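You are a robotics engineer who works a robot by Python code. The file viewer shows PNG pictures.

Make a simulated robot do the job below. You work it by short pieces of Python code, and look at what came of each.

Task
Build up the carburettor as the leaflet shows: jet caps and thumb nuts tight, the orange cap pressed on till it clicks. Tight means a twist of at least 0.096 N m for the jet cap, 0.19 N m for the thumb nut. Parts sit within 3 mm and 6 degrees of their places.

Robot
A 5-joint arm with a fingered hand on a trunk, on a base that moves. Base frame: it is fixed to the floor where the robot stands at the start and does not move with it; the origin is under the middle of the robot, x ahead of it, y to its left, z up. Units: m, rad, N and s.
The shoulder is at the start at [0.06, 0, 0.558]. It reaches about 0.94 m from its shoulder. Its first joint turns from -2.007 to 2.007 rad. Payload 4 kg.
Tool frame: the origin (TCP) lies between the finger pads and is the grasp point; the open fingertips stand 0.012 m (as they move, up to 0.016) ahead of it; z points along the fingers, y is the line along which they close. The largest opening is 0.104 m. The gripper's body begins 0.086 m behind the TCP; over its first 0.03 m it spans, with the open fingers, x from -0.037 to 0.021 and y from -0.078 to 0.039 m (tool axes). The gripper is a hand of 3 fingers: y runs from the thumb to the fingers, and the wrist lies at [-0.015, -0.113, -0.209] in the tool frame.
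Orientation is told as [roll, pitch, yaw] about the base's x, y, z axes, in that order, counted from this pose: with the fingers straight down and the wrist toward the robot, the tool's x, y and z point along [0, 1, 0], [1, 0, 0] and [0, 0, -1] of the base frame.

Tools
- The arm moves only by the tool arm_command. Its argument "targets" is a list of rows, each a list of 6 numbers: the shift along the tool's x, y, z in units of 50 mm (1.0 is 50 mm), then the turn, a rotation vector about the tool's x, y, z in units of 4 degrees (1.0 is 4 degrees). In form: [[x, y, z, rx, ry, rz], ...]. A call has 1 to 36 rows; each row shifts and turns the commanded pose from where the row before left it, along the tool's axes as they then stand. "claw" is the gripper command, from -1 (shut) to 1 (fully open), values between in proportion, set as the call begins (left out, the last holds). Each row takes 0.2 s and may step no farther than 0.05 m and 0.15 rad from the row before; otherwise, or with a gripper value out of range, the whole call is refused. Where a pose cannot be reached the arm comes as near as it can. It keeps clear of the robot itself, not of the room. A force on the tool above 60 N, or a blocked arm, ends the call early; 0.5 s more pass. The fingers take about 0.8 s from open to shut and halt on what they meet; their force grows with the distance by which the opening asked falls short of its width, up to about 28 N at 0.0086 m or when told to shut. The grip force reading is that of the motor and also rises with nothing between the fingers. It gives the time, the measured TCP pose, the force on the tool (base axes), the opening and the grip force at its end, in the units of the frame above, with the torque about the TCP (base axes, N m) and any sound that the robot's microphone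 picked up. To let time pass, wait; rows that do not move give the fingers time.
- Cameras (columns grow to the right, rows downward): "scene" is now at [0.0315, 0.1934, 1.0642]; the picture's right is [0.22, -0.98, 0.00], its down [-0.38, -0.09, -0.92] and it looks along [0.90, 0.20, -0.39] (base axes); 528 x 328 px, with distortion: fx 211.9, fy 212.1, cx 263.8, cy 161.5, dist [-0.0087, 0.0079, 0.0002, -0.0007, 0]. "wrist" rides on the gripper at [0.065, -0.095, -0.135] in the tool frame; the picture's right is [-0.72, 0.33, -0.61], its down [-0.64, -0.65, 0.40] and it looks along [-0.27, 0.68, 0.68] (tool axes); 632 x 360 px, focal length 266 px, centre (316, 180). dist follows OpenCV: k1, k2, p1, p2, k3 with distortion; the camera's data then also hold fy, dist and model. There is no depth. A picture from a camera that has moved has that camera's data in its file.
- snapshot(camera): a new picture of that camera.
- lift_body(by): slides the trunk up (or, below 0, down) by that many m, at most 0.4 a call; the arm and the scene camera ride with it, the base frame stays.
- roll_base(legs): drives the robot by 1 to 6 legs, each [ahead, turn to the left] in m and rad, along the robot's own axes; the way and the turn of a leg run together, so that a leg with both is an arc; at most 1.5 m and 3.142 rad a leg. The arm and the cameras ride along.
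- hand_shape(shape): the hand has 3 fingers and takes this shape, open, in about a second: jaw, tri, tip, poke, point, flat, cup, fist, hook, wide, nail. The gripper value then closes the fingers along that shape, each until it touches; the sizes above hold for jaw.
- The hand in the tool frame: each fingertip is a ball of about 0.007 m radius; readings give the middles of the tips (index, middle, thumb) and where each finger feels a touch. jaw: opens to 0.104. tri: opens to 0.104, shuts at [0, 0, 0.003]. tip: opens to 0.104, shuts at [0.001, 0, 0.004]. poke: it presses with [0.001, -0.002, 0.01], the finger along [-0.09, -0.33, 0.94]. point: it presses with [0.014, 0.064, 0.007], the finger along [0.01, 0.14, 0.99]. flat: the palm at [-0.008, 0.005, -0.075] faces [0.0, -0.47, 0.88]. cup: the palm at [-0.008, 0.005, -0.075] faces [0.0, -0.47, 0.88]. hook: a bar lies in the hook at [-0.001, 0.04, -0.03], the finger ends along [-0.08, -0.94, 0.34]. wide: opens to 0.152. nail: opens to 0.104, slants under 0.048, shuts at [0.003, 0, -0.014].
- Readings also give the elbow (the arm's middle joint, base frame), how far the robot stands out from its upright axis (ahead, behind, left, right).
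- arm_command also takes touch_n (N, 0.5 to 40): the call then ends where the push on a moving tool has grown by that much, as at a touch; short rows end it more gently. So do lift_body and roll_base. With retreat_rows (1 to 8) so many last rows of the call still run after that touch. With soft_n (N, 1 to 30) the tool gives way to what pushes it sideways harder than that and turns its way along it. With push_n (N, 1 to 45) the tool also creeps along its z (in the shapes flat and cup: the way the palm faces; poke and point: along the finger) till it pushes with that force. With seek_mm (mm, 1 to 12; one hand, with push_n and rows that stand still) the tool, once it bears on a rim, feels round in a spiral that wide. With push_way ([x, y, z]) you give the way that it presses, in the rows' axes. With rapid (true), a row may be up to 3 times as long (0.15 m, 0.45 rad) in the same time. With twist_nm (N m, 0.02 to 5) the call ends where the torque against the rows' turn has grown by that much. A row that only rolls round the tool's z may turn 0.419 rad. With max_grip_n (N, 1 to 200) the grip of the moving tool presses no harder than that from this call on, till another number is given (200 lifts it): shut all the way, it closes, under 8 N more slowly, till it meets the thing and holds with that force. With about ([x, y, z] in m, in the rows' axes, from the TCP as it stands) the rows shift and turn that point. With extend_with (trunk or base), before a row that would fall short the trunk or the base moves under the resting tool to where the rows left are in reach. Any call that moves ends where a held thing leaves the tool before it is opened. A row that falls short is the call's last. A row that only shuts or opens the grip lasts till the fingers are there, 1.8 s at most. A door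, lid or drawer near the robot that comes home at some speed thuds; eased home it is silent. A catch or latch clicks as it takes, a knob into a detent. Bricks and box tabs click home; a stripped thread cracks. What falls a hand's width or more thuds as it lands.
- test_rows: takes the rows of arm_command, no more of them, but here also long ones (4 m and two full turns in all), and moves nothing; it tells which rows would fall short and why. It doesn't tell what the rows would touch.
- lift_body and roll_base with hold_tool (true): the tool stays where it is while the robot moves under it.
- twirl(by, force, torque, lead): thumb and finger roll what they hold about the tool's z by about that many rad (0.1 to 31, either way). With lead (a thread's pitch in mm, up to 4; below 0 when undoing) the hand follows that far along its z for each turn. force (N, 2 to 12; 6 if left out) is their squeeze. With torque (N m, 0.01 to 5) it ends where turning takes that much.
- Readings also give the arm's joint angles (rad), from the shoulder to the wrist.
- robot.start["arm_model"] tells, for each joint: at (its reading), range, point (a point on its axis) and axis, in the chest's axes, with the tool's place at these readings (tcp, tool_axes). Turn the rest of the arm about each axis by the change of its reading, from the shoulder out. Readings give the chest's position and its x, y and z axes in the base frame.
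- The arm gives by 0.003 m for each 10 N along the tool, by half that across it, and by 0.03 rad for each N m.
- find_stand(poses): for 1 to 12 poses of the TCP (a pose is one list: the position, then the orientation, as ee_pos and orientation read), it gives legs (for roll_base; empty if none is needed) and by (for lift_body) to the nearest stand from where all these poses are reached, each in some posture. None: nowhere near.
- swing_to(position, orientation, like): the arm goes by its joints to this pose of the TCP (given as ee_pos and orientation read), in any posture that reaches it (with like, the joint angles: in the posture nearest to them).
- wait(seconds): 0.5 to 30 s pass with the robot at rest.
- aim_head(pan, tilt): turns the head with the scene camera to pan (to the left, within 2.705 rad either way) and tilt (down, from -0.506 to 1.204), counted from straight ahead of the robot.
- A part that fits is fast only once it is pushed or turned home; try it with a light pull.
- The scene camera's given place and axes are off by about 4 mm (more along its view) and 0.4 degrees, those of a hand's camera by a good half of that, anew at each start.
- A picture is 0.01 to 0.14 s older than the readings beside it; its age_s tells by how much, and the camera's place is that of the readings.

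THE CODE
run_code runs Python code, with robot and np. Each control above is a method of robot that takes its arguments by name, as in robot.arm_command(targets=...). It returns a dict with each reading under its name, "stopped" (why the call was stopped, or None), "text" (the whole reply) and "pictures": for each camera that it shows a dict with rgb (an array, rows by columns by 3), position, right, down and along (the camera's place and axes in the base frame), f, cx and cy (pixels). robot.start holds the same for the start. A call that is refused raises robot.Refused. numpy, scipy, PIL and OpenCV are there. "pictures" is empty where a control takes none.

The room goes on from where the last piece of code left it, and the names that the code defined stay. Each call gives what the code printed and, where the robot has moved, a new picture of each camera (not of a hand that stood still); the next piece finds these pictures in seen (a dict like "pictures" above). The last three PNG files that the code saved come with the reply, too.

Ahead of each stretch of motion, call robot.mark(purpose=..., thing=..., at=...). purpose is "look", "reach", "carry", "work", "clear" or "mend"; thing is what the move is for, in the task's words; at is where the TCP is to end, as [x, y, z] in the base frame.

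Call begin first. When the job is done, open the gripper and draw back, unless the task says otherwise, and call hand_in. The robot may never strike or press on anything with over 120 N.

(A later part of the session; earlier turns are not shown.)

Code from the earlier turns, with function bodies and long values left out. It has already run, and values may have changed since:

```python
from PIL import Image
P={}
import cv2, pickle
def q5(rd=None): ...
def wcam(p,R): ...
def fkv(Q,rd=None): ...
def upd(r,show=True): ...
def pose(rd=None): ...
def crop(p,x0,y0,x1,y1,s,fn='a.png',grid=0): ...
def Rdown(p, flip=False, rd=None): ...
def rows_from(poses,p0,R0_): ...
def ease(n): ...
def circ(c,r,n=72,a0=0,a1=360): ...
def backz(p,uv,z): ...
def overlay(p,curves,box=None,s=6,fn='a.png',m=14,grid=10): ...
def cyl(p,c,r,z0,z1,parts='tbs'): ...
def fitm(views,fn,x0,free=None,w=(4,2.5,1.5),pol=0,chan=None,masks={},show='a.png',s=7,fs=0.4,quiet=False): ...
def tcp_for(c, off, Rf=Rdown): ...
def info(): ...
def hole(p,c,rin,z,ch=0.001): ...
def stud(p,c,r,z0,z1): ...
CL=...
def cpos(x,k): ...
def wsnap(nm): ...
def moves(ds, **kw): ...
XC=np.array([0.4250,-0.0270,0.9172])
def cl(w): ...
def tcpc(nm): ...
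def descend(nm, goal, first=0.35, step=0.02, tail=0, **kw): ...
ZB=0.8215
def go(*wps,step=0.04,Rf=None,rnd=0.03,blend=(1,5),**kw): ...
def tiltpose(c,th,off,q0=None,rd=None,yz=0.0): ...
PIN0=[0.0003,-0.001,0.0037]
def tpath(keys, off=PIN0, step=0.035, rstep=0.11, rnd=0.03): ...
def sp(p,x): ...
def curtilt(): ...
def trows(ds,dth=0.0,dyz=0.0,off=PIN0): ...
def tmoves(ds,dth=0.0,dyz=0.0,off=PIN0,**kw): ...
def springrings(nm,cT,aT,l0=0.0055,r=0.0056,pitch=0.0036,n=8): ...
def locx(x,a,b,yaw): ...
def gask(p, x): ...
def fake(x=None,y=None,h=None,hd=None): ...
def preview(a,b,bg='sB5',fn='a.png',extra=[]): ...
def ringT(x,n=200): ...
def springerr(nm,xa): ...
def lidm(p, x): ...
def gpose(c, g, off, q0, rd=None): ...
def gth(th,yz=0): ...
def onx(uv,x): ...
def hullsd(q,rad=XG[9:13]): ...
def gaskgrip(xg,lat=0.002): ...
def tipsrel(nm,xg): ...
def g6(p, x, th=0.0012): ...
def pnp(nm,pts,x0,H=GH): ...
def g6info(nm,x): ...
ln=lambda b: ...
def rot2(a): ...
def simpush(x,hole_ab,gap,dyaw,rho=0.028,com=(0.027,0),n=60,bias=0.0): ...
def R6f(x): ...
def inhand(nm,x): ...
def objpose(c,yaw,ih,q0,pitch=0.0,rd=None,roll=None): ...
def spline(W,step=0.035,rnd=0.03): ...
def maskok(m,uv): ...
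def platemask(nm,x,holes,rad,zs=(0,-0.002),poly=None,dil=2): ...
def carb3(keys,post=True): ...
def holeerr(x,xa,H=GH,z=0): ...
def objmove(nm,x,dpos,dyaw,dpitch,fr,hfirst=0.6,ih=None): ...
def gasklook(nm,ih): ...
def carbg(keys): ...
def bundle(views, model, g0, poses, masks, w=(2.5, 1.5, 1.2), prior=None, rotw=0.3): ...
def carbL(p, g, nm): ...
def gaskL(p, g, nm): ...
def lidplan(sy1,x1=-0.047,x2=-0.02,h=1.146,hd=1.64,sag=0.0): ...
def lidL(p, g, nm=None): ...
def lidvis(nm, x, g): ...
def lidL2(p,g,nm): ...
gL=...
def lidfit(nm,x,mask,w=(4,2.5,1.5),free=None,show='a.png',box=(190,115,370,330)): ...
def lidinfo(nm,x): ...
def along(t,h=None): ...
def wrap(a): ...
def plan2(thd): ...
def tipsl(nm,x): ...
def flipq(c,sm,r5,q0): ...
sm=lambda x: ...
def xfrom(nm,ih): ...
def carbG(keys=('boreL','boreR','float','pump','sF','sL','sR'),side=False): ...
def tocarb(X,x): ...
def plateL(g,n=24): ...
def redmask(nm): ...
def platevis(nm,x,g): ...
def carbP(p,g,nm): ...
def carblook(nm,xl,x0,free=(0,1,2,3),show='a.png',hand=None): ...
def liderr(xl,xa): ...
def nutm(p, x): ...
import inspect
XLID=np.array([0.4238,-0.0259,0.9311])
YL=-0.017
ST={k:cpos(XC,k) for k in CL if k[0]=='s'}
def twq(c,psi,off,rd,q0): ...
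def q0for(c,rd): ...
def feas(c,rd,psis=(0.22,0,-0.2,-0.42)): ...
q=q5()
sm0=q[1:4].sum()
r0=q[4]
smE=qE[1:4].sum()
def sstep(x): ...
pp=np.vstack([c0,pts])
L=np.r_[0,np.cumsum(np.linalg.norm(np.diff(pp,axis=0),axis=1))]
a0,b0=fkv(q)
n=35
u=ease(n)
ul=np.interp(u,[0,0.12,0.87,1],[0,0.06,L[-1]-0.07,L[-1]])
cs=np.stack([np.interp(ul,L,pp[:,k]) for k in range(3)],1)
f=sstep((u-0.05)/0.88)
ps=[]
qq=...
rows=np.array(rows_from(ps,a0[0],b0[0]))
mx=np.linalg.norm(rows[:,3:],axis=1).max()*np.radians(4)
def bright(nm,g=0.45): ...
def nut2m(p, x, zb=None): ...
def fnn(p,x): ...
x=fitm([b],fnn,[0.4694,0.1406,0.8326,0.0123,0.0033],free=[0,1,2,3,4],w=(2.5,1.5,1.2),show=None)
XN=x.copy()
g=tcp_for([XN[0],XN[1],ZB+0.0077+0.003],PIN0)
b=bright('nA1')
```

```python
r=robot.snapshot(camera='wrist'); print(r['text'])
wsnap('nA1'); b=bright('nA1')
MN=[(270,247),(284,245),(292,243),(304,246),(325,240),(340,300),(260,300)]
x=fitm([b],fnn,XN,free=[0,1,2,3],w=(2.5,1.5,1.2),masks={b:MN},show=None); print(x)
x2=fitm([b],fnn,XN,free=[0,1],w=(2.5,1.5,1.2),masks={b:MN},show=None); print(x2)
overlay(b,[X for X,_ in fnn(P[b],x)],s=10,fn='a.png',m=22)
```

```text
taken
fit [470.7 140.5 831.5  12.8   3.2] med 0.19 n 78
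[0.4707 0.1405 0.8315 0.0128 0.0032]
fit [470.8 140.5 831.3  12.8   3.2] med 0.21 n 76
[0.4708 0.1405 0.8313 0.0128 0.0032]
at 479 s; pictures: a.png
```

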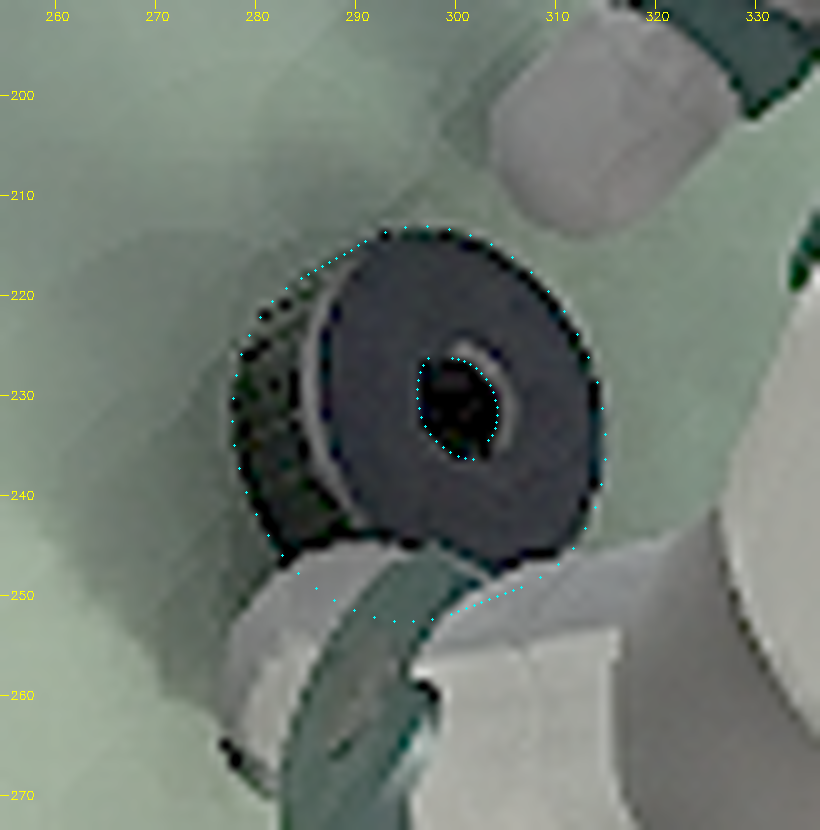

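```python
seen_=set()
for k,p in P.items():
    rd=p.get('rd')
    if rd and rd.get('shape') in('tip','nail') and rd['time'] not in seen_:
        seen_.add(rd['time']); t=np.array(rd['fingertips'])*1000
        if rd['gripper_width']<0.06: print(k,rd['shape'],rd['gripper_width'],rd['grip_force'],t[0].round(1),t[2].round(1),[kk for kk in rd if 'touch' in kk])
```

```text
tA0 tip 0.0274 0.1 [ 0.  21.2  4.2] [  0.  -23.1   3.1] []
tA1 tip 0.0274 0.0 [ 0.  21.2  4.2] [  0.  -23.1   3.1] []
tA2 tip 0.0035 8.0 [0.7 7.6 3.8] [  0.5 -11.1   3.4] ['touch']
tA3 tip 0.0021 7.5 [0.9 7.3 4.1] [  0.5 -11.1   3.4] ['touch']
tA4 tip 0.0021 7.7 [0.9 7.3 4.1] [  0.5 -11.1   3.4] ['touch']
tA5 tip 0.0021 7.4 [0.9 7.3 4.1] [  0.5 -11.1   3.4] ['touch']
tA6 tip 0.0258 0.0 [ 0.3 21.   4.1] [ -0.3 -21.    2.5] []
tB0 tip 0.0258 0.1 [ 0.3 21.   4.1] [ -0.3 -21.    2.5] []
tB1 tip 0.0258 0.0 [ 0.3 21.   4.1] [ -0.3 -21.    2.5] []
tB2 tip 0.0046 8.0 [1.2 8.  3.9] [ -0.5 -10.8   2.6] ['touch']
tB3 tip 0.005 8.0 [1.2 8.  3.9] [ -0.5 -10.8   2.6] ['touch']
tB4 tip 0.0046 3.7 [0.7 8.2 3.8] [  0.5 -11.2   3.1] ['touch']
tB5 tip 0.0045 3.7 [1.1 8.3 3.7] [  0.5 -11.3   3.4] ['touch']
tB6 tip 0.0323 0.2 [ 0.5 23.4  4.2] [  0.  -24.8   3.1] []
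kA0 tip 0.0323 0.0 [ 0.5 23.4  4.2] [  0.  -24.8   3.1] []
kA1 tip 0.0323 0.1 [ 0.5 23.4  4.2] [  0.  -24.8   3.1] []
kA2 tip 0.0081 8.3 [ 0.6 12.9  4. ] [ -0.3 -16.9   3.2] ['touch']
kA3 tip 0.0122 10.2 [ 2.  12.7  3.9] [  0.6 -14.3   2.8] ['touch']
kA4 tip 0.0123 9.8 [ 2.  12.7  3.9] [  0.6 -14.3   2.8] ['touch']
kA5 tip 0.0125 9.7 [ 0.7 11.4  3.9] [  1.2 -15.5   2.6] ['touch']
kA6 tip 0.0182 0.1 [ 6.8 14.1  3.9] [ -6.1 -17.7   3.3] []
kA7 tip 0.0133 10.5 [ 0.8 12.6  4.6] [ -1.3 -16.    3.8] ['touch']
kA8 tip 0.0145 28.1 [ 0.7 11.3  4.3] [  0.1 -16.6   3.1] ['touch']
kA9 tip 0.0112 27.9 [ 0.7 11.3  4.3] [ -2.5 -14.9   1.5] ['touch']
kB0 tip 0.0346 0.0 [-0.3 24.5  3.6] [  0.  -25.1   3.3] []
kB1 tip 0.0346 0.0 [-0.3 24.5  3.6] [  0.  -25.1   3.3] []
kB2 tip 0.0129 9.7 [ 1.3 10.1  4.1] [ -0.4 -17.6   3.3] ['touch']
kB3 tip 0.0129 9.2 [ 1.3 10.1  4.1] [ -0.4 -17.6   3.3] ['touch']
kB4 tip 0.0121 10.0 [ 1.3 10.1  4.1] [  0.  -15.9   3. ] ['touch']
kB5 tip 0.0122 10.1 [ 1.5 11.9  4.1] [  1.1 -15.7   3. ] ['touch']
kB6 tip 0.0206 0.1 [-0.2 16.6  4.6] [  0.5 -20.    2.7] []
kB7 tip 0.0104 27.9 [-0.2 11.   3.5] [  0.2 -15.    2. ] ['touch']
bB0 tip 0.0336 0.0 [-0.2 23.9  4.4] [  0.  -24.8   3.4] []
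bB1 tip 0.0336 0.0 [-0.2 23.9  4.4] [  0.  -24.8   3.4] []
bB2 tip 0.009 9.9 [0.5 8.3 4.2] [  0.7 -14.2   2.5] ['touch']
bB3 tip 0.0085 9.9 [0.5 8.3 4.2] [  0.7 -14.2   2.5] ['touch']
bB4 tip 0.0085 9.9 [0.5 8.3 4.2] [  0.7 -14.2   2.5] ['touch']
bB5 tip 0.0084 9.9 [ 0.9 10.2  4.3] [  0.3 -14.4   2.9] ['touch']
bB6 tip 0.0084 10.1 [ 0.9 10.2  4.3] [  0.3 -14.4   2.9] ['touch']
bB7 tip 0.0094 4.9 [ 0.9 10.2  4.3] [  0.1 -15.3   2.7] ['touch']
bA0 tip 0.0281 0.1 [-0.9 21.1  3.6] [  0.6 -22.9   2.7] []
bA2 tip 0.0115 10.0 [1.8 9.1 3.9] [ -0.7 -14.7   2.2] ['touch']
bA4 tip 0.011 9.5 [1.8 9.1 3.9] [  0.6 -15.    3.2] ['touch']
bA5 tip 0.0109 10.5 [1.8 9.1 3.9] [  0.6 -15.    3.2] ['touch']
bA6 tip 0.0195 0.0 [ 1.  12.4  4.3] [  1.1 -19.    2.6] []
bA7 tip 0.0131 5.1 [ 1.7 11.2  2.9] [  0.1 -13.8   3.1] ['touch']
bA8 tip 0.0103 4.7 [ 0.9 10.2  4.1] [ -0.9 -14.    3.6] ['touch']
bA9 tip 0.0213 0.0 [-0.2 16.5  3.1] [ -0.1 -19.6   2.8] []
bA10 tip 0.0157 0.0 [ 6.2 13.1  3.3] [ -5.9 -15.8   2.9] []
bA11 tip 0.0122 0.0 [ 6.2 15.   4.6] [ -5.3 -16.5   4.3] []
pA0 tip 0.0255 0.0 [-0.3 20.4  4.4] [  0.1 -21.4   2.9] []
pA1 tip 0.0255 0.1 [-0.3 20.4  4.4] [  0.1 -21.4   2.9] []
pA2 tip 0.0001 6.9 [0.9 8.7 5.2] [ 0.  -7.8  2.7] ['touch']
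pA3 tip 0.0001 3.0 [0.9 8.7 5.2] [ 0.  -8.8  3.7] ['touch']
pA4 tip 0.0001 4.6 [0.9 8.7 5.2] [ 2.  -8.4  3.4] ['touch']
pA5 tip 0.0001 4.5 [1.5 6.7 4.9] [ 1.4 -8.8  4.3] ['touch']
pA6 tip 0.0102 0.2 [ 1.1 12.8  3.8] [  0.4 -12.8   3.3] []
fA0 tip 0.0242 0.1 [ 0.1 20.   3.8] [ -1.3 -20.8   3.1] []
fA1 tip 0.0242 0.0 [ 0.1 20.   3.8] [ -1.3 -20.8   3.1] []
fA2 tip 0.0014 6.6 [1.2 5.9 4.1] [  0.  -11.3   2.7] ['touch']
fA3 tip 0.0001 6.8 [1.2 5.9 4.1] [  0.  -11.3   2.7] ['touch']
fA4 tip 0.0013 2.7 [1.2 5.9 4.1] [  0.6 -10.2   2.9] ['touch']
fA5 tip 0.0003 3.5 [2.2 5.6 4. ] [ 0.  -8.2  3.5] ['touch']
fA6 tip 0.0095 0.1 [ 1.1 12.4  3.9] [ -0.1 -14.    4.1] []
sA0 tip 0.026 0.1 [ 0.2 21.7  5.1] [  0.3 -22.    2.9] []
sA1 tip 0.026 0.1 [ 0.2 21.7  5.1] [  0.3 -22.    2.9] []
sA2 tip 0.0 3.3 [1.3 4.5 3.9] [ 0.3 -8.4  4.2] []
sA3 tip 0.0 6.0 [2.1 2.5 3.3] [ 1.3 -7.8  2.6] []
sA4 tip 0.0 6.0 [2.1 2.5 3.3] [ 1.3 -7.8  2.6] []
sB0 tip 0.0319 0.1 [-0.1 22.9  3.8] [ -0.8 -24.3   2.6] []
sB1 tip 0.0257 0.1 [-0.1 20.1  4. ] [  0.2 -20.5   3.3] []
sB2 tip 0.0257 0.1 [-0.1 20.1  4. ] [  0.2 -20.5   3.3] []
sB3 tip 0.0083 2.1 [ 0.9 10.9  4.8] [  0.1 -14.9   3.2] ['touch']
sB4 tip 0.0084 2.5 [1.4 9.9 3.3] [  0.1 -14.9   3.2] ['touch']
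back tip 0.0084 1.5 [1.4 9.9 3.3] [  0.1 -14.9   3.2] ['touch']
sC0 tip 0.0084 2.4 [0.8 9.2 2.6] [  0.1 -14.9   3.2] ['touch']
sC1 tip 0.0084 2.4 [0.8 9.2 2.6] [  0.1 -14.9   3.2] ['touch']
sC2 tip 0.0084 2.1 [0.8 9.2 2.6] [  0.1 -14.9   3.2] ['touch']
sC3 tip 0.0084 2.1 [0.8 9.2 2.6] [  0.6 -15.3   2.8] ['touch']
sC4 tip 0.0178 0.1 [ 0.6 15.8  4.1] [  1.8 -17.4   3.2] []
sC5 tip 0.0178 0.1 [ 0.6 15.8  4.1] [  1.8 -17.4   3.2] []
nA1 tip 0.0344 0.0 [ 0.9 19.6  3.3] [  0.2 -22.3   0.9] []
at 479 s; pictures: none, as the robot has not moved
```

```python
OFFN=np.array([0.0005,-0.0015,0.0035])
g=tcp_for([x2[0],x2[1],ZB+0.0075],OFFN); d=g-tcpc('nA1'); print(d*1000)
moves([[d[0],d[1],-0.0012],[0,0,-0.001],[0,0,-0.0008],[0,0,-0.0006],[0,0,-0.0005],[0,0,-0.0004]],touch_n=2.0); info()
```

```text
[ 0.9325 -1.2682 -3.4323]
t 481.2 pos [0.4721, 0.1393, 0.8318] ori [-0.001, 0.0, 0.122] F [-0.3, 0.3, 1.6] T [0.01, -0.06, 0.01] w 0.0358 g 0.0 stop stopped in row 6: the force on the tool changed by as much as was asked; the commanded pose now lies on the row's line, as far along as the tool got
shape: tip
fingertips: [[0.0001, 0.026, 0.0045], [-0.0096, -0.0037, -0.0468], [0.0001, -0.0274, 0.0033]]
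touch: [[0.0029, 0.028, 0.0119], -, -]
stopped in row 6: the force on the tool changed by as much as was asked; the commanded pose now lies on the row's line, as far along as the tool got
at 481 s; pictures: scene, wrist
```

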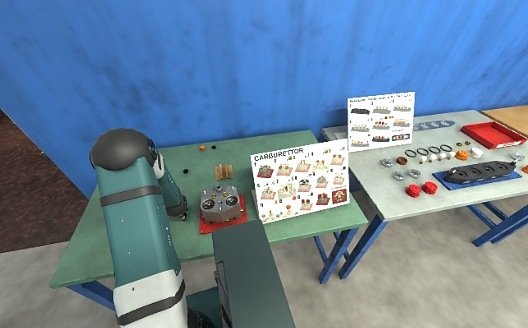

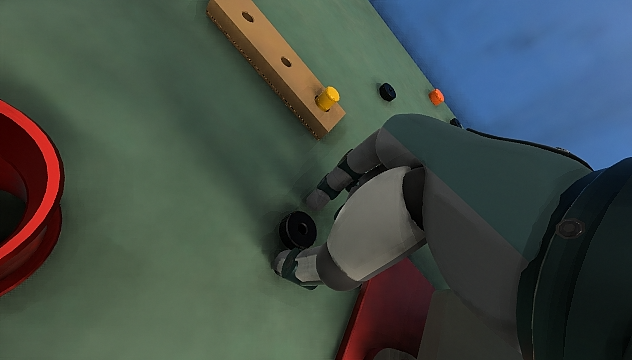

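```python
moves([[0,0,0.0005],[0,0,0],[0,0,0],[0,0,0],[0,0,0],[0,0,0],[0,0,0]],claw=-1,max_grip_n=5); info()
wsnap('nA2'); b=bright('nA2'); crop(P[b],260,180,350,280,9,'a.png',10)
```

```text
t 482.9 pos [0.4716, 0.139, 0.832] ori [-0.001, 0.0, 0.122] F [0.1, -0.4, 0.3] T [0.0, 0.01, -0.02] w 0.0191 g 4.8 stop None
mean force: [-0.05, -0.08, 0.26]
shape: tip
fingertips: [[-0.0001, 0.0156, 0.0039], [-0.009, -0.0036, -0.0551], [0.0009, -0.0177, 0.003]]
touch: [[0.0, 0.0121, 0.0051], -, [0.0007, -0.0126, 0.0028]]
at 483 s; pictures: scene, wrist, a.png
```

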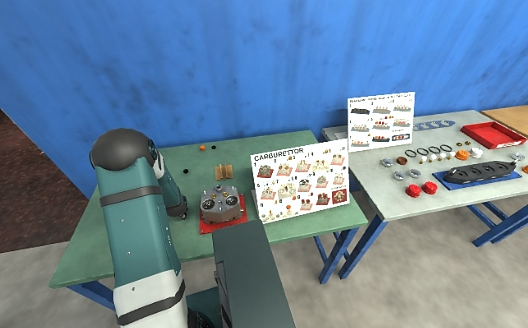

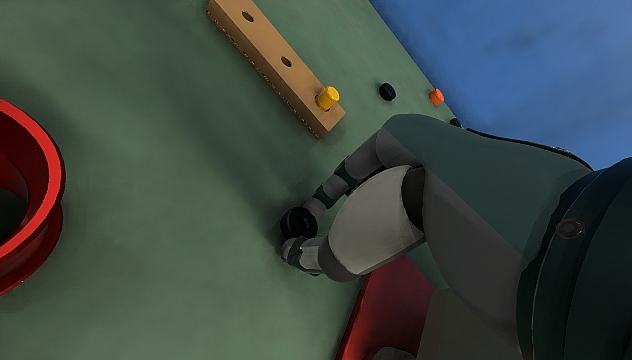

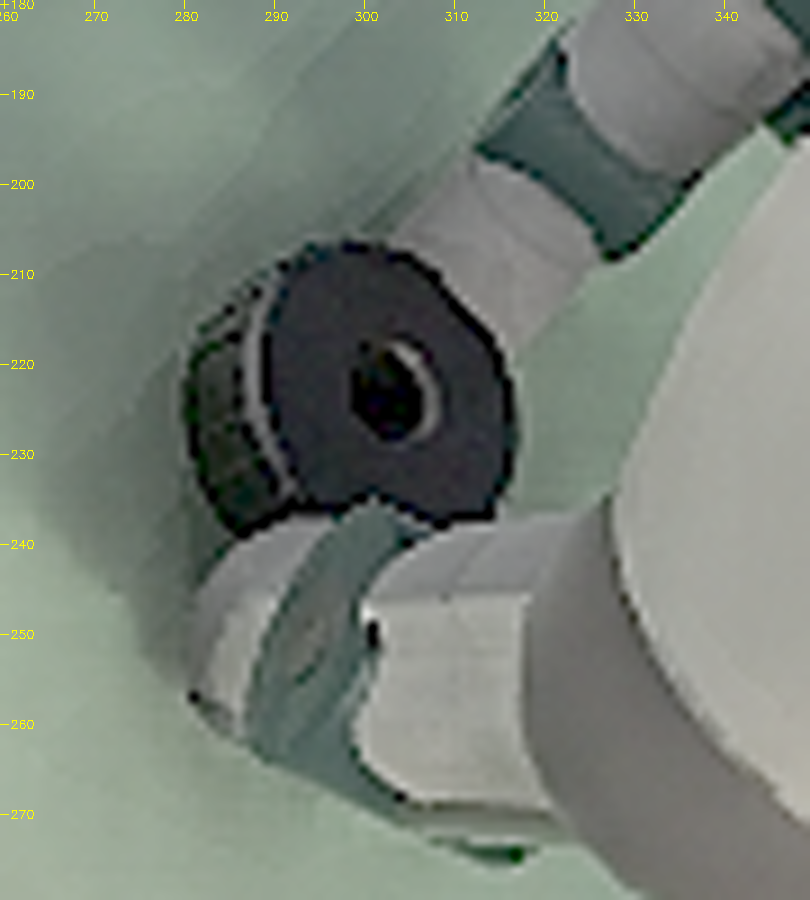

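```python
MN2=np.zeros((360,632),np.uint8)
cv2.fillPoly(MN2,[np.array([(275,242),(286,238),(292,235),(300,233),(306,235),(325,233),(340,300),(260,300)],np.int32),np.array([(303,203),(305,210),(315,220),(322,216),(322,200)],np.int32)],1); MN2=MN2>0
b=bright('nA2'); c=backz(P[b],[[302.5,223]],0.8313)[0]; print(c)
x=fitm([b],fnn,np.r_[c[:2],XN[2:]],free=[0,1],w=(2.5,1.5,1.2),masks={b:MN2},show=None); print(x)
overlay(b,[X for X,_ in fnn(P[b],x)],s=10,fn='a.png',m=22)
tp,tR=pose(); print('in hand',tR.T@(np.array([x[0],x[1],x[2]])-tcpc('nA2'))*1000)
```

```text
[0.4739 0.1418 0.8313]
fit [474.2 141.4 831.3  12.8   3.2] med 0.17 n 67
[0.4742 0.1414 0.8313 0.0128 0.0032]
in hand [1.3602 3.0046 1.4235]
at 483 s; pictures: a.png
```

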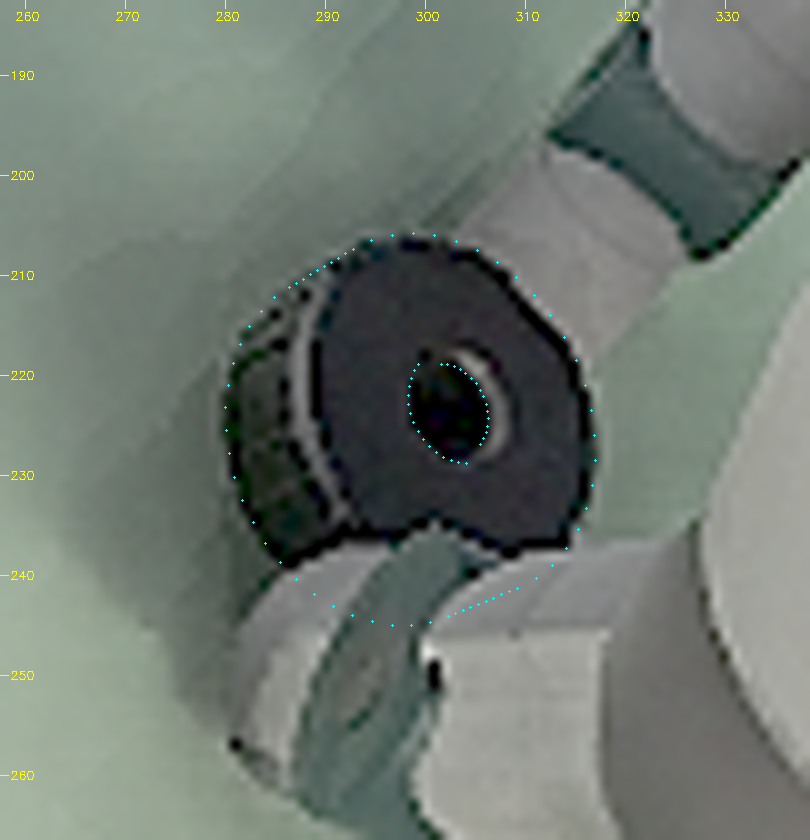

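```python
NH=tR.T@(np.array([x[0],x[1],x[2]])-tcpc('nA2')); print(NH)
ims=[]
for hz in (0.004,0.012,0.025):
    c=np.array([*ST['sF'],0.9447+0.0098+hz]); g=tcp_for(c,NH); cam=dict(wcam(g,Rdown(g)),rgb=P['nA2b']['rgb'])
    cur=[X for X,_ in stud(cam,ST['sF'],0.00275,0.9311,0.9447)]+[circ([*ST['sF'],0.9311],0.004,20,0,360)]
    for k in('boreL','pump','jetL'): cur.append(circ([*cpos(XC,k),0.9311],CL[k][2],30,0,360))
    ims.append(overlay(cam,cur,box=(220,160,350,310),s=4,fn=None))
Image.fromarray(np.hstack(ims)).save('a.png')
```

```text
[0.0014 0.003  0.0014]
at 483 s; pictures: a.png
```

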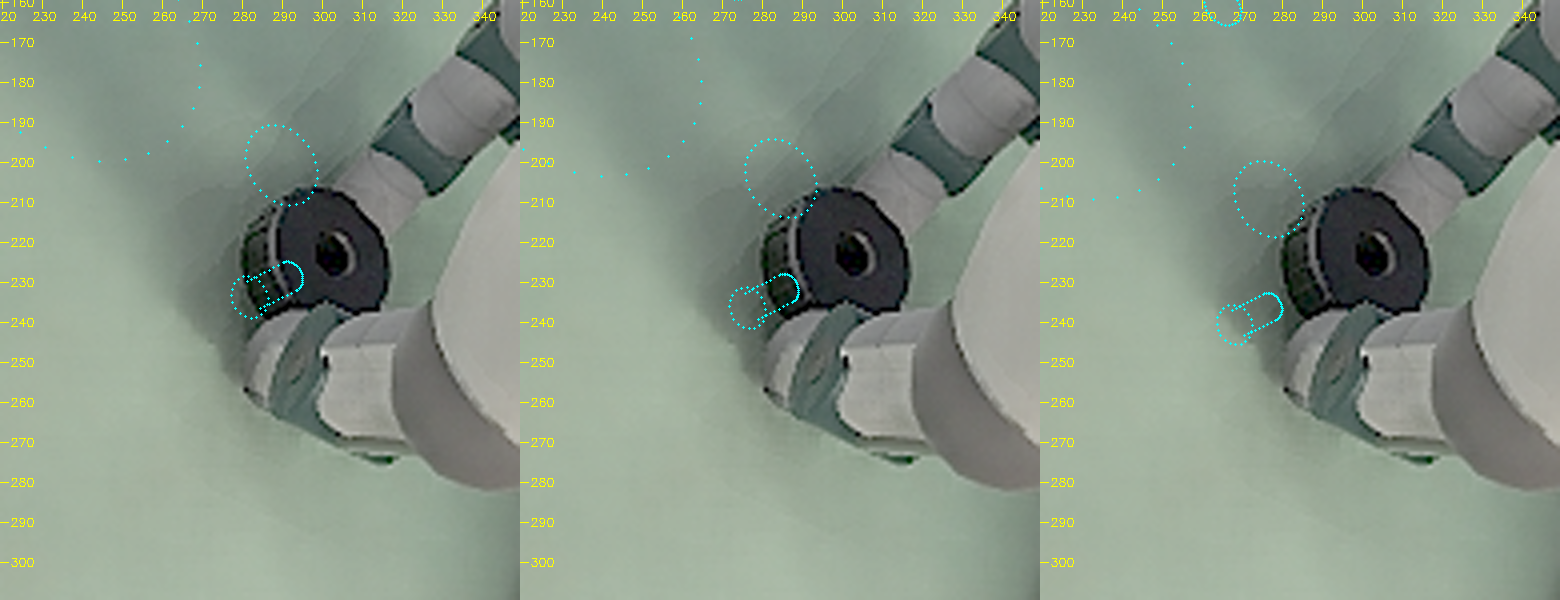

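```python
g=tcp_for([*ST['sF'],0.9447+0.0098+0.025],NH); tp=pose()[0]
robot.mark(purpose='carry',thing='thumb nut',at=[float(g[0]),float(g[1]),0.952])
go(tp+[0,0,0.17],[g[0],g[1],1.012],g,step=0.03,rnd=0.05); info()
wsnap('nA3'); b=bright('nA3',0.7); crop(P[b],220,160,350,300,7,'a.png',10)
```

```text
t 486.2 pos [0.3877, -0.0266, 0.9808] ori [-0.001, -0.002, -0.255] F [-0.7, 0.8, -0.6] T [-0.02, -0.01, 0.03] w 0.0191 g 5.0 stop None
   err [-0.2538  0.3244 -0.1235] [-0.0015 -0.0017  0.0027]
shape: tip
fingertips: [[-0.0001, 0.0156, 0.0039], [-0.0086, -0.0033, -0.0562], [-0.0002, -0.0173, 0.0025]]
touch: [[0.0014, 0.0121, 0.0038], -, [0.0003, -0.0113, 0.0037]]
at 486 s; pictures: scene, wrist, a.png
```

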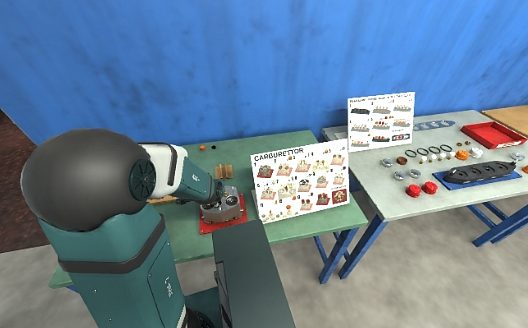

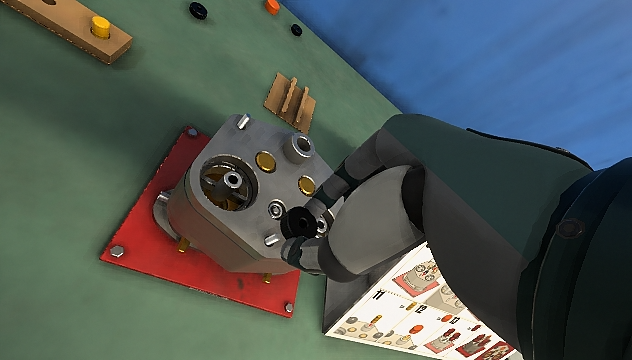

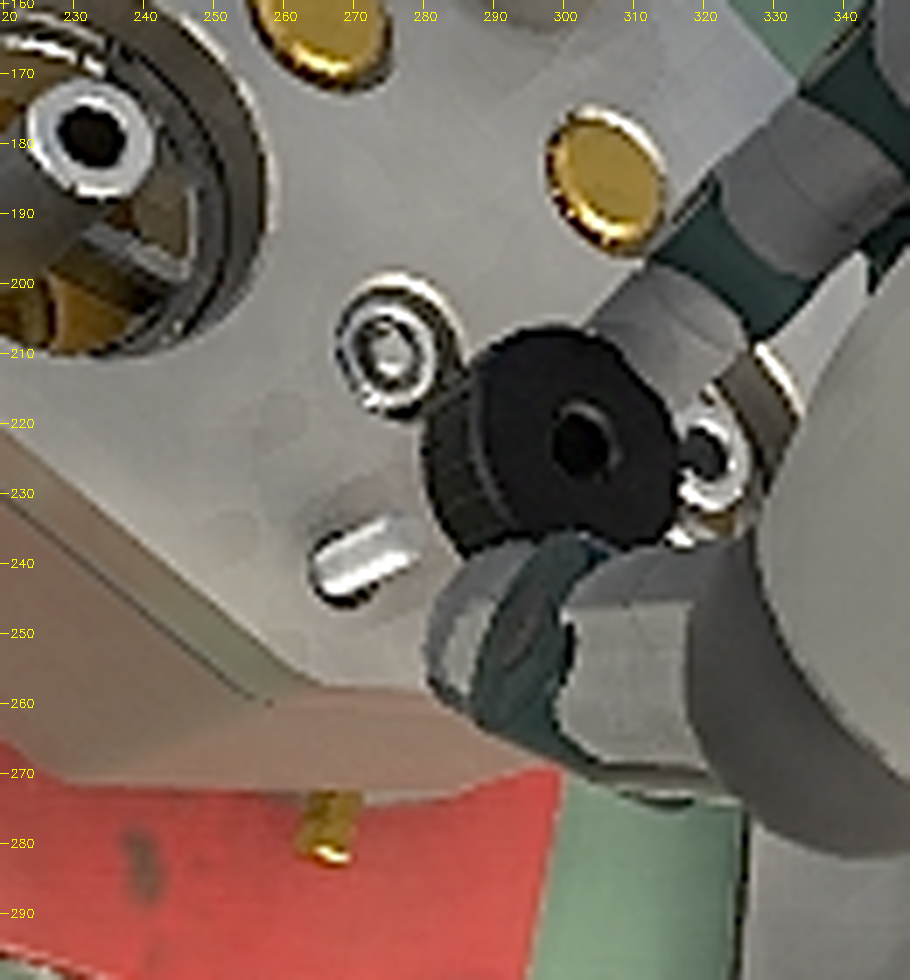

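```python
def polymask(*polys):
    m=np.zeros((360,632),np.uint8); cv2.fillPoly(m,[np.array(p,np.int32) for p in polys],1); return m>0
MNH=polymask([(277,222),(283,208),(300,202),(320,180),(345,150),(385,110),(632,110),(632,360),(420,360),(410,250),(360,290),(320,280),(300,274),(278,262),(279,245)])
x6=np.r_[XLID,YL/10,0,0]
xl=lidfit('nA3',x6,MNH,free=[0,1,2,3],show='a.png',box=(170,100,350,290))
b='nA3'
sp=ST['sF']+(xl[:2]-XLID[:2]); print(sp)
cur=[X for X,_ in stud(P[b],sp,0.00275,xl[2],xl[2]+0.0136)]+[circ([*locx(xl,-0.034,0,xl[3]*10),xl[2]],0.004,20,0,360)]
tp,tR=pose(); nc=tcpc(b)+tR@NH
cur+=[X for X,_ in nut2m(P[b],np.r_[nc,0.0128,0.0032,0.0098])]
overlay(b,cur,s=16,fn='b.png',m=6); print(nc,gL)
```

```text
fit [425.4 -27.1 931.3  -1.8   0.    0. ] med 0.2 n 284
yaw,roll,pitch [-1.03  0.    0.  ]
[ 0.3928 -0.0276]
[ 0.3911 -0.0257  0.9801] [0.0242 0.0106 0.0087 0.0034 0.032  0.0132 0.0123 0.0279 0.0137 0.0181 0.0078 0.0123]
at 486 s; pictures: a.png, b.png
```

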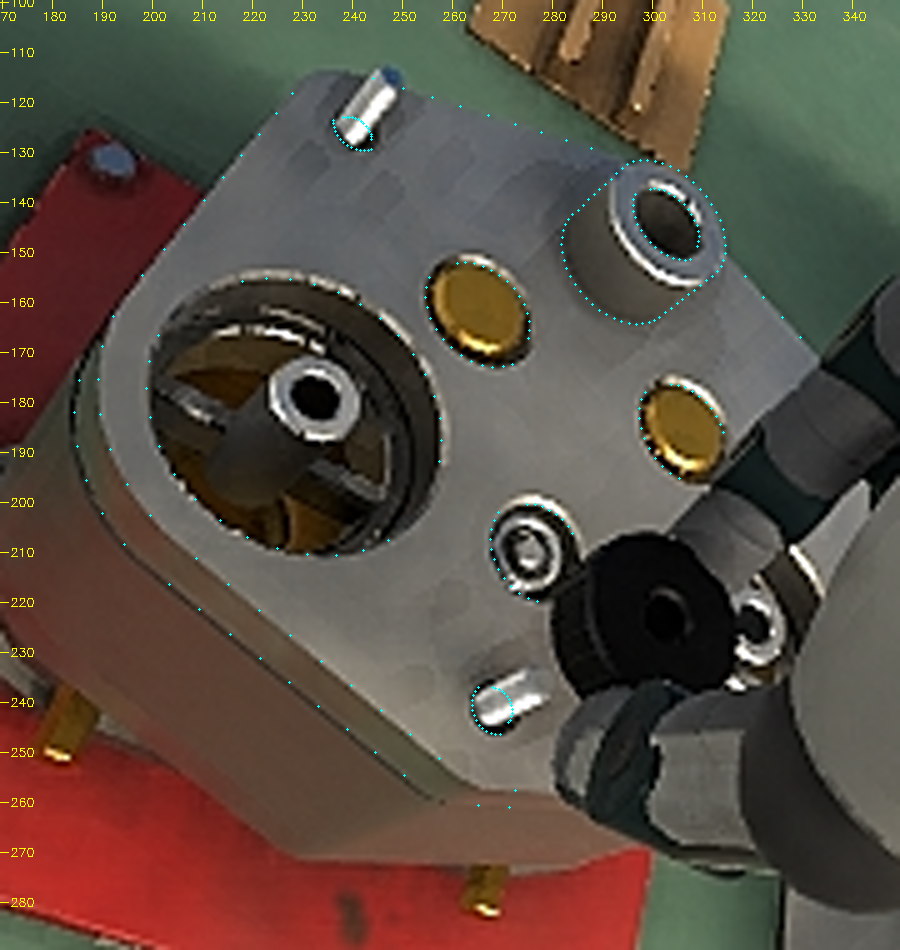

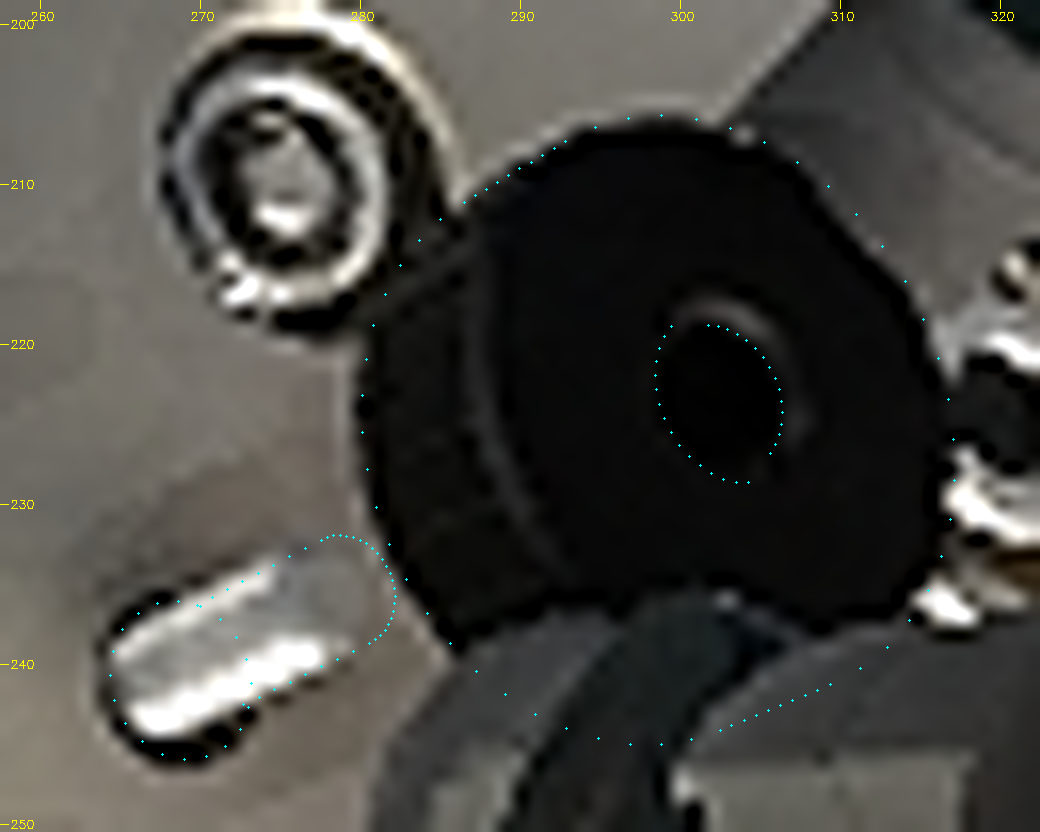

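```python
p=dict(P['nA3']); im=p['rgb'].astype(float); p['rgb']=np.clip((im-70)*2.5,0,255).astype(np.uint8); P['tmp']=p
sp=locx(xl,-0.034,0,xl[3]*10); print(sp)
cur=[X for X,_ in cyl(p,sp,0.00275,xl[2],xl[2]+0.0136,'tsnb')]
overlay('tmp',cur,s=30,fn='a.png',m=5)
crop(p,258,226,288,252,30,'b.png')
```

```text
[ 0.3914 -0.0265]
at 486 s; pictures: a.png, b.png
```

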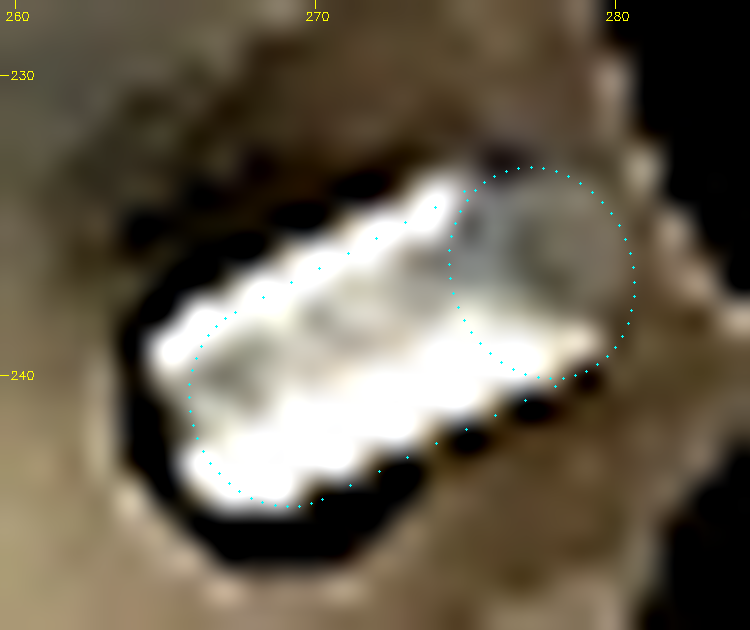

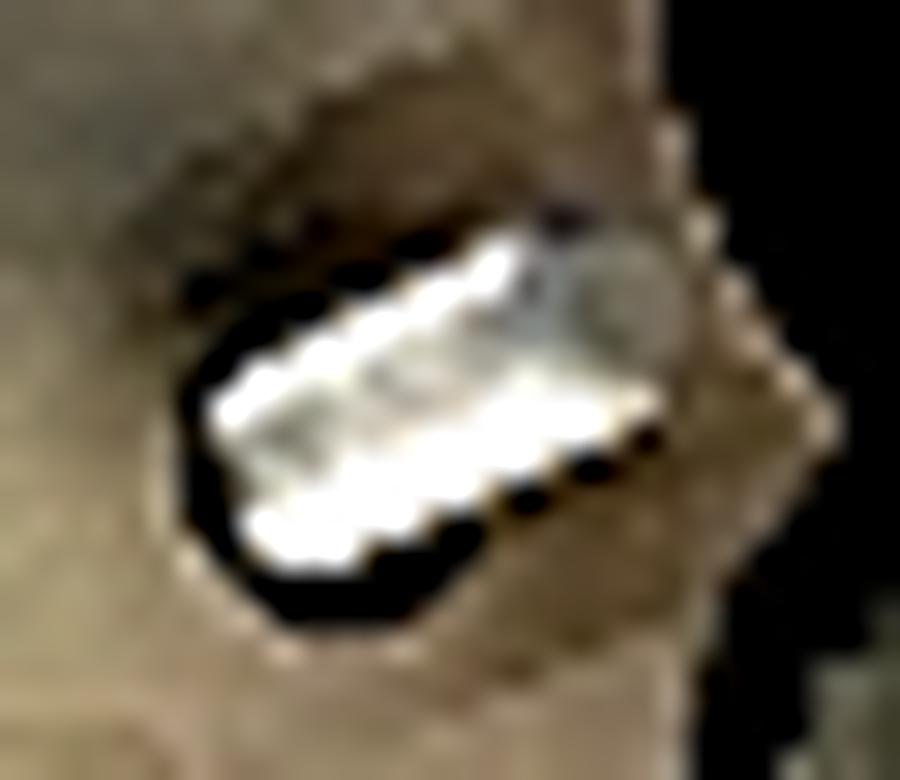

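```python
SF=np.array([0.3916,-0.0263]); d=SF-nc[:2]; print(d*1000)
moves([[d[0],d[1],-0.004],[0,0,-0.005],[0,0,-0.005],[0,0,-0.005],[0,0,-0.003],[0,0,-0.002]]+[[0,0,-0.0012]]*12,touch_n=2.0); info()
wsnap('nA4'); b=bright('nA4',0.7); crop(P[b],250,180,340,280,9,'a.png',10)
print((tcpc('nA4')+pose()[1]@NH))
```

```text
[ 0.4979 -0.6184]
t 488.8 pos [0.3887, -0.0278, 0.9544] ori [-0.003, -0.002, -0.255] F [-0.1, -0.9, -0.9] T [-0.03, -0.02, 0.03] w 0.0192 g 4.8 stop stopped in row 11: the force on the tool changed by as much as was asked; the commanded pose now lies on the row's line, as far along as the tool got
shape: tip
fingertips: [[-0.0001, 0.0162, 0.0037], [-0.0086, -0.0033, -0.0562], [-0.0002, -0.0173, 0.0025]]
touch: [[0.0008, 0.0126, 0.0038], -, [0.0007, -0.0126, 0.0027]]
stopped in row 11: the force on the tool changed by as much as was asked; the commanded pose now lies on the row's line, as far along as the tool got
[ 0.3925 -0.027   0.9531]
at 489 s; pictures: scene, wrist, a.png
```

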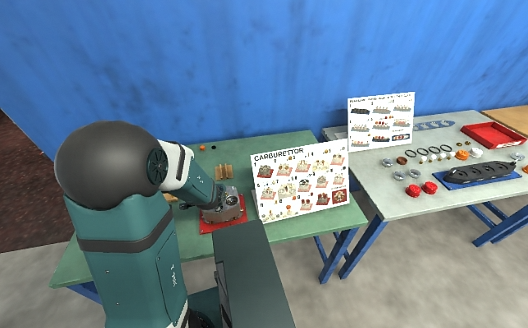

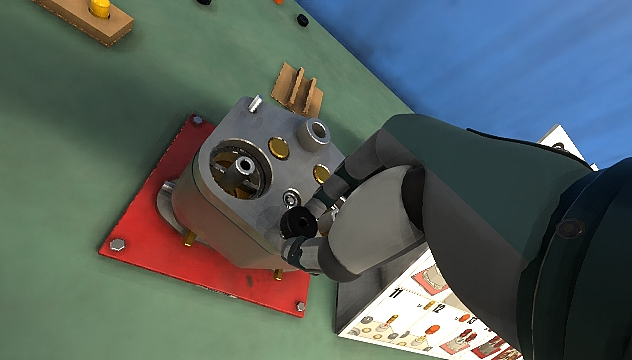

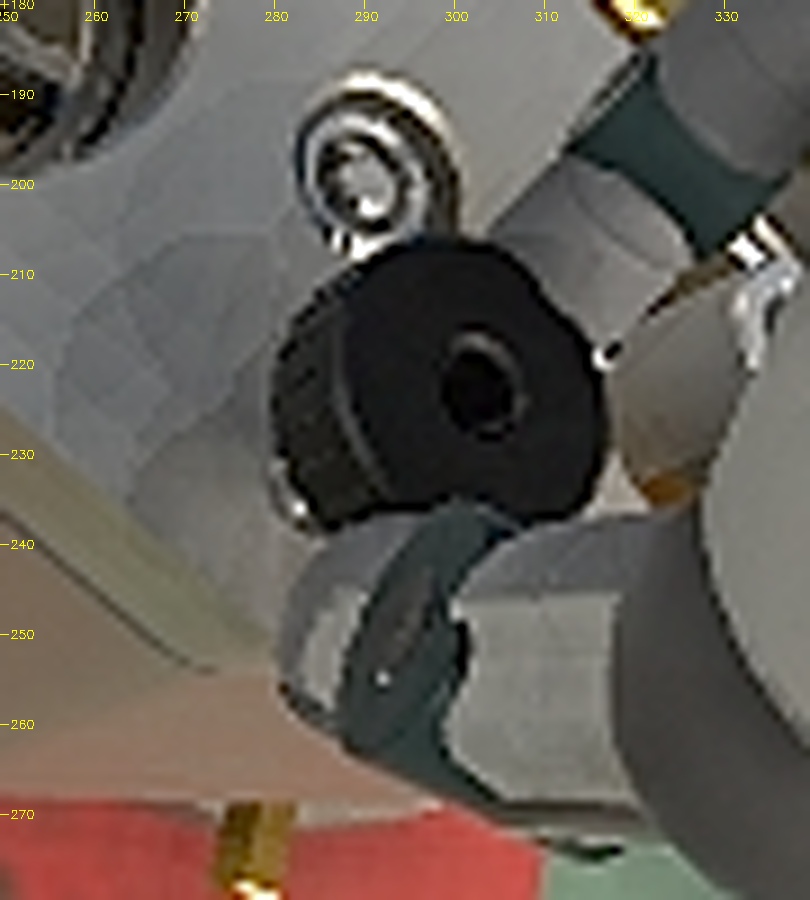

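```python
def nutrel(nm,key,mask=MNH,mn=MN2,nh=None,show=True):
    xl=lidfit(nm,np.r_[0.4254,-0.0271,0.9313,-0.0018,0,0],mask,free=[0,1,2,3],show=None)
    tp,tR=pose(P[nm]['rd']); nc=tcpc(nm)+tR@(NH if nh is None else nh); b=bright(nm,0.6)
    f=lambda p,x: nut2m(p,np.r_[x[:3],0.0128,0.0032,0.0098])
    xn=fitm([b],f,nc,free=[0,1],w=(2,1.5,1.2),masks={b:mn},show=None)
    sp=locx(xl,*CL[key][:2],xl[3]*10); print('nut-hole mm',((xn[:2]-sp)*1000).round(2),'nut bottom over lid',((xn[2]-0.0098-xl[2])*1000).round(2),'moved in hand',((xn-nc)*1000).round(2))
    if show: overlay(b,[X for X,_ in f(P[b],xn)]+[circ([*sp,xl[2]],0.004,20,0,360)],s=14,fn='a.png',m=10)
    return xl,xn
xl,xn=nutrel('nA4','sF')
```

```text
fit [425.6 -27.  930.5  -1.9   0.    0. ] med 0.23 n 254
yaw,roll,pitch [-1.09  0.    0.  ]
fit [392.8 -26.7 953.1] med 0.19 n 65
nut-hole mm [ 0.94 -0.35] nut bottom over lid 12.74 moved in hand [0.24 0.29 0.  ]
at 489 s; pictures: a.png
```

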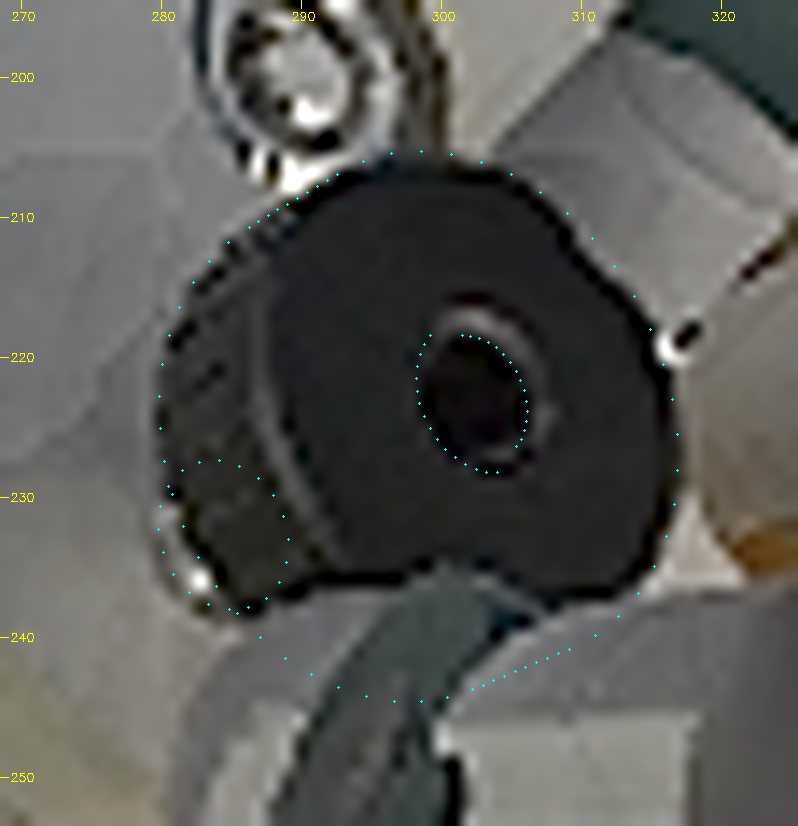

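```python
moves([[-0.0007,0.0005,0.0]]+[[0,0,-0.0008]]*14,touch_n=2.5); info()
wsnap('nA5'); xl,xn=nutrel('nA5','sF')
```

```text
t 490.2 pos [0.3889, -0.0279, 0.953] ori [-0.003, -0.002, -0.255] F [1.1, -0.3, -1.6] T [-0.04, -0.03, -0.02] w 0.0188 g 5.2 stop stopped in row 5: the force on the tool changed by as much as was asked; the commanded pose now lies on the row's line, as far along as the tool got
shape: tip
fingertips: [[-0.0001, 0.0162, 0.0037], [-0.0086, -0.0033, -0.0562], [-0.0002, -0.0173, 0.0025]]
touch: [[0.0008, 0.0121, 0.0039], -, [0.0011, -0.0106, 0.0024]]
stopped in row 5: the force on the tool changed by as much as was asked; the commanded pose now lies on the row's line, as far along as the tool got
fit [424.9 -27.8 931.6  -1.8   0.    0. ] med 0.21 n 243
yaw,roll,pitch [-1.04  0.    0.  ]
fit [392.5 -27.6 952. ] med 0.18 n 63
nut-hole mm [ 1.35 -0.37] nut bottom over lid 10.64 moved in hand [ 0.61 -0.24  0.  ]
at 490 s; pictures: scene, wrist, a.png
```

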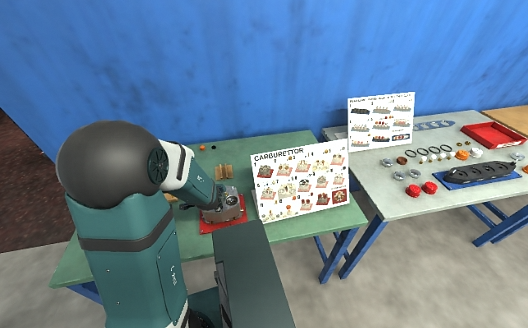

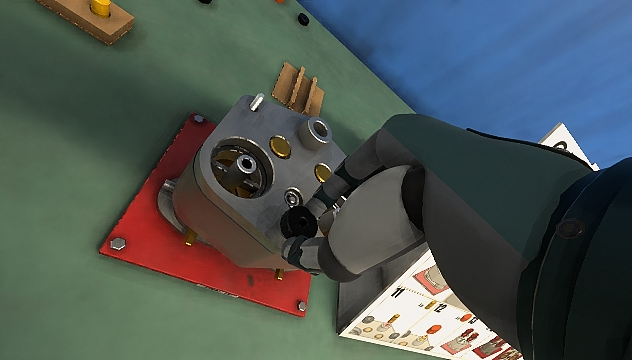

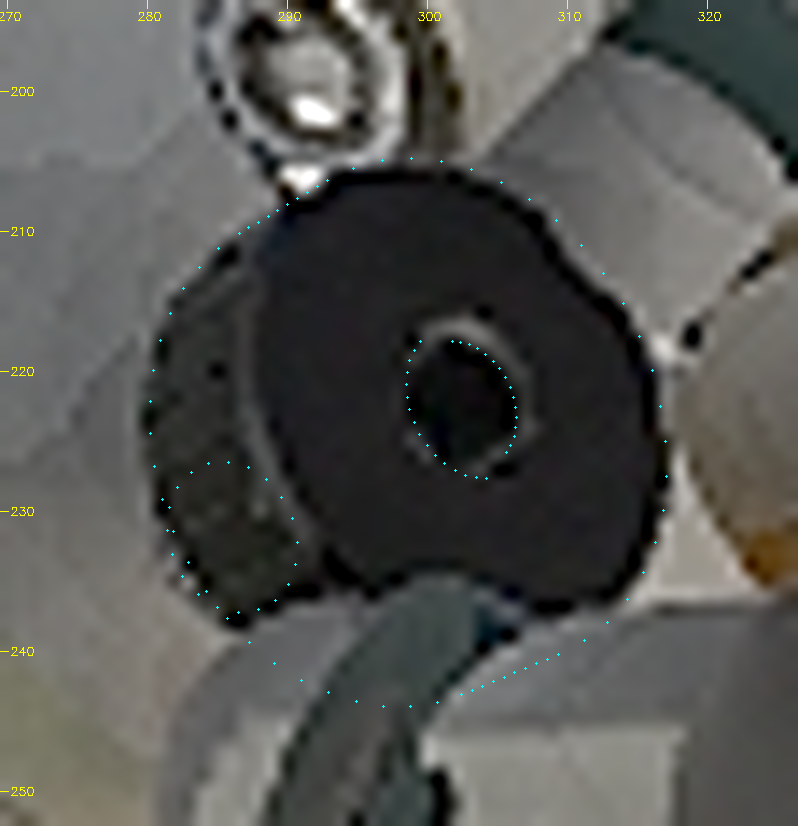

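```python
upd(robot.wait(seconds=0.5)); info()
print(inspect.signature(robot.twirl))
```

```text
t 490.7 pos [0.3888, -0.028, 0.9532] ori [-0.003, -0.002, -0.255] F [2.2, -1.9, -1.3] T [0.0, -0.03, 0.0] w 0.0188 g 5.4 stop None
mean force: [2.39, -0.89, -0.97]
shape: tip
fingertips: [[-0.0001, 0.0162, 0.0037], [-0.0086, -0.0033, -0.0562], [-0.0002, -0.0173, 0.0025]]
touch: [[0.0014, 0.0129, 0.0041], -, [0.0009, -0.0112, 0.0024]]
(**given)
at 491 s; pictures: scene, wrist
```

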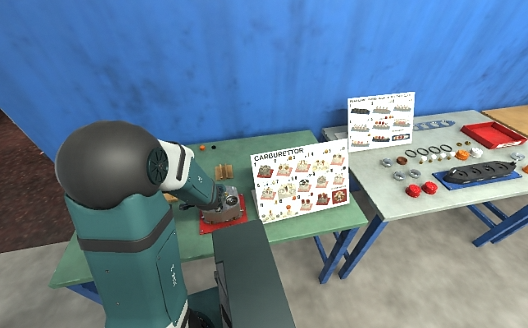

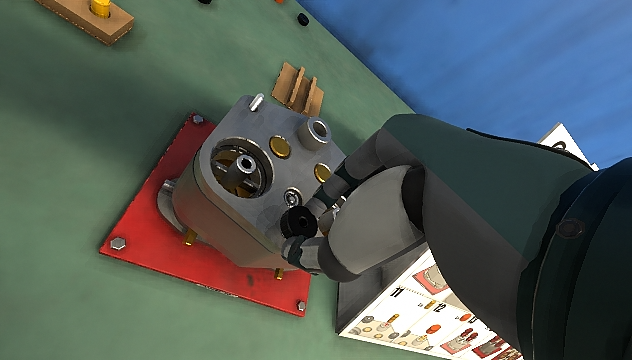

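```python
moves([[0.0006,-0.00025,0.0]]); 
moves([[0,0,-0.0008]]*14,touch_n=2.5); info()
upd(robot.wait(seconds=0.5)); info()
wsnap('nA6'); xl,xn=nutrel('nA6','sF')
```

```text
t 491.0 pos [0.3888, -0.028, 0.9532] ori [-0.003, -0.002, -0.255] F [1.8, -0.6, -1.3] T [0.02, -0.04, 0.01] w 0.0188 g 5.1 stop None
t 493.4 pos [0.3881, -0.0289, 0.9475] ori [-0.003, -0.002, -0.255] F [0.9, -1.1, -0.3] T [0.0, 0.0, -0.02] w 0.0188 g 5.2 stop stopped in row 9: the force on the tool changed by as much as was asked; the commanded pose now lies on the row's line, as far along as the tool got
shape: tip
fingertips: [[-0.0001, 0.0162, 0.0037], [-0.0086, -0.0033, -0.0562], [-0.0002, -0.0173, 0.0025]]
touch: [[0.0008, 0.0123, 0.0035], -, [0.0012, -0.0108, 0.0026]]
stopped in row 9: the force on the tool changed by as much as was asked; the commanded pose now lies on the row's line, as far along as the tool got
t 493.9 pos [0.3881, -0.029, 0.9476] ori [-0.003, -0.002, -0.255] F [1.5, -2.0, -0.4] T [0.0, 0.02, 0.01] w 0.0188 g 4.9 stop None
mean force: [0.97, -1.51, -0.54]
shape: tip
fingertips: [[-0.0001, 0.0162, 0.0037], [-0.0086, -0.0033, -0.0562], [-0.0002, -0.0173, 0.0025]]
touch: [[0.0008, 0.0122, 0.0041], -, [0.0012, -0.0111, 0.0032]]
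fit [424.3 -28.5 930.7  -1.6   0.    0. ] med 0.19 n 243
yaw,roll,pitch [-0.92  0.    0.  ]
fit [391.8 -28.3 946.7] med 0.2 n 64
nut-hole mm [ 1.31 -0.31] nut bottom over lid 6.17 moved in hand [ 0.44 -0.2   0.  ]
at 494 s; pictures: scene, wrist, a.png
```

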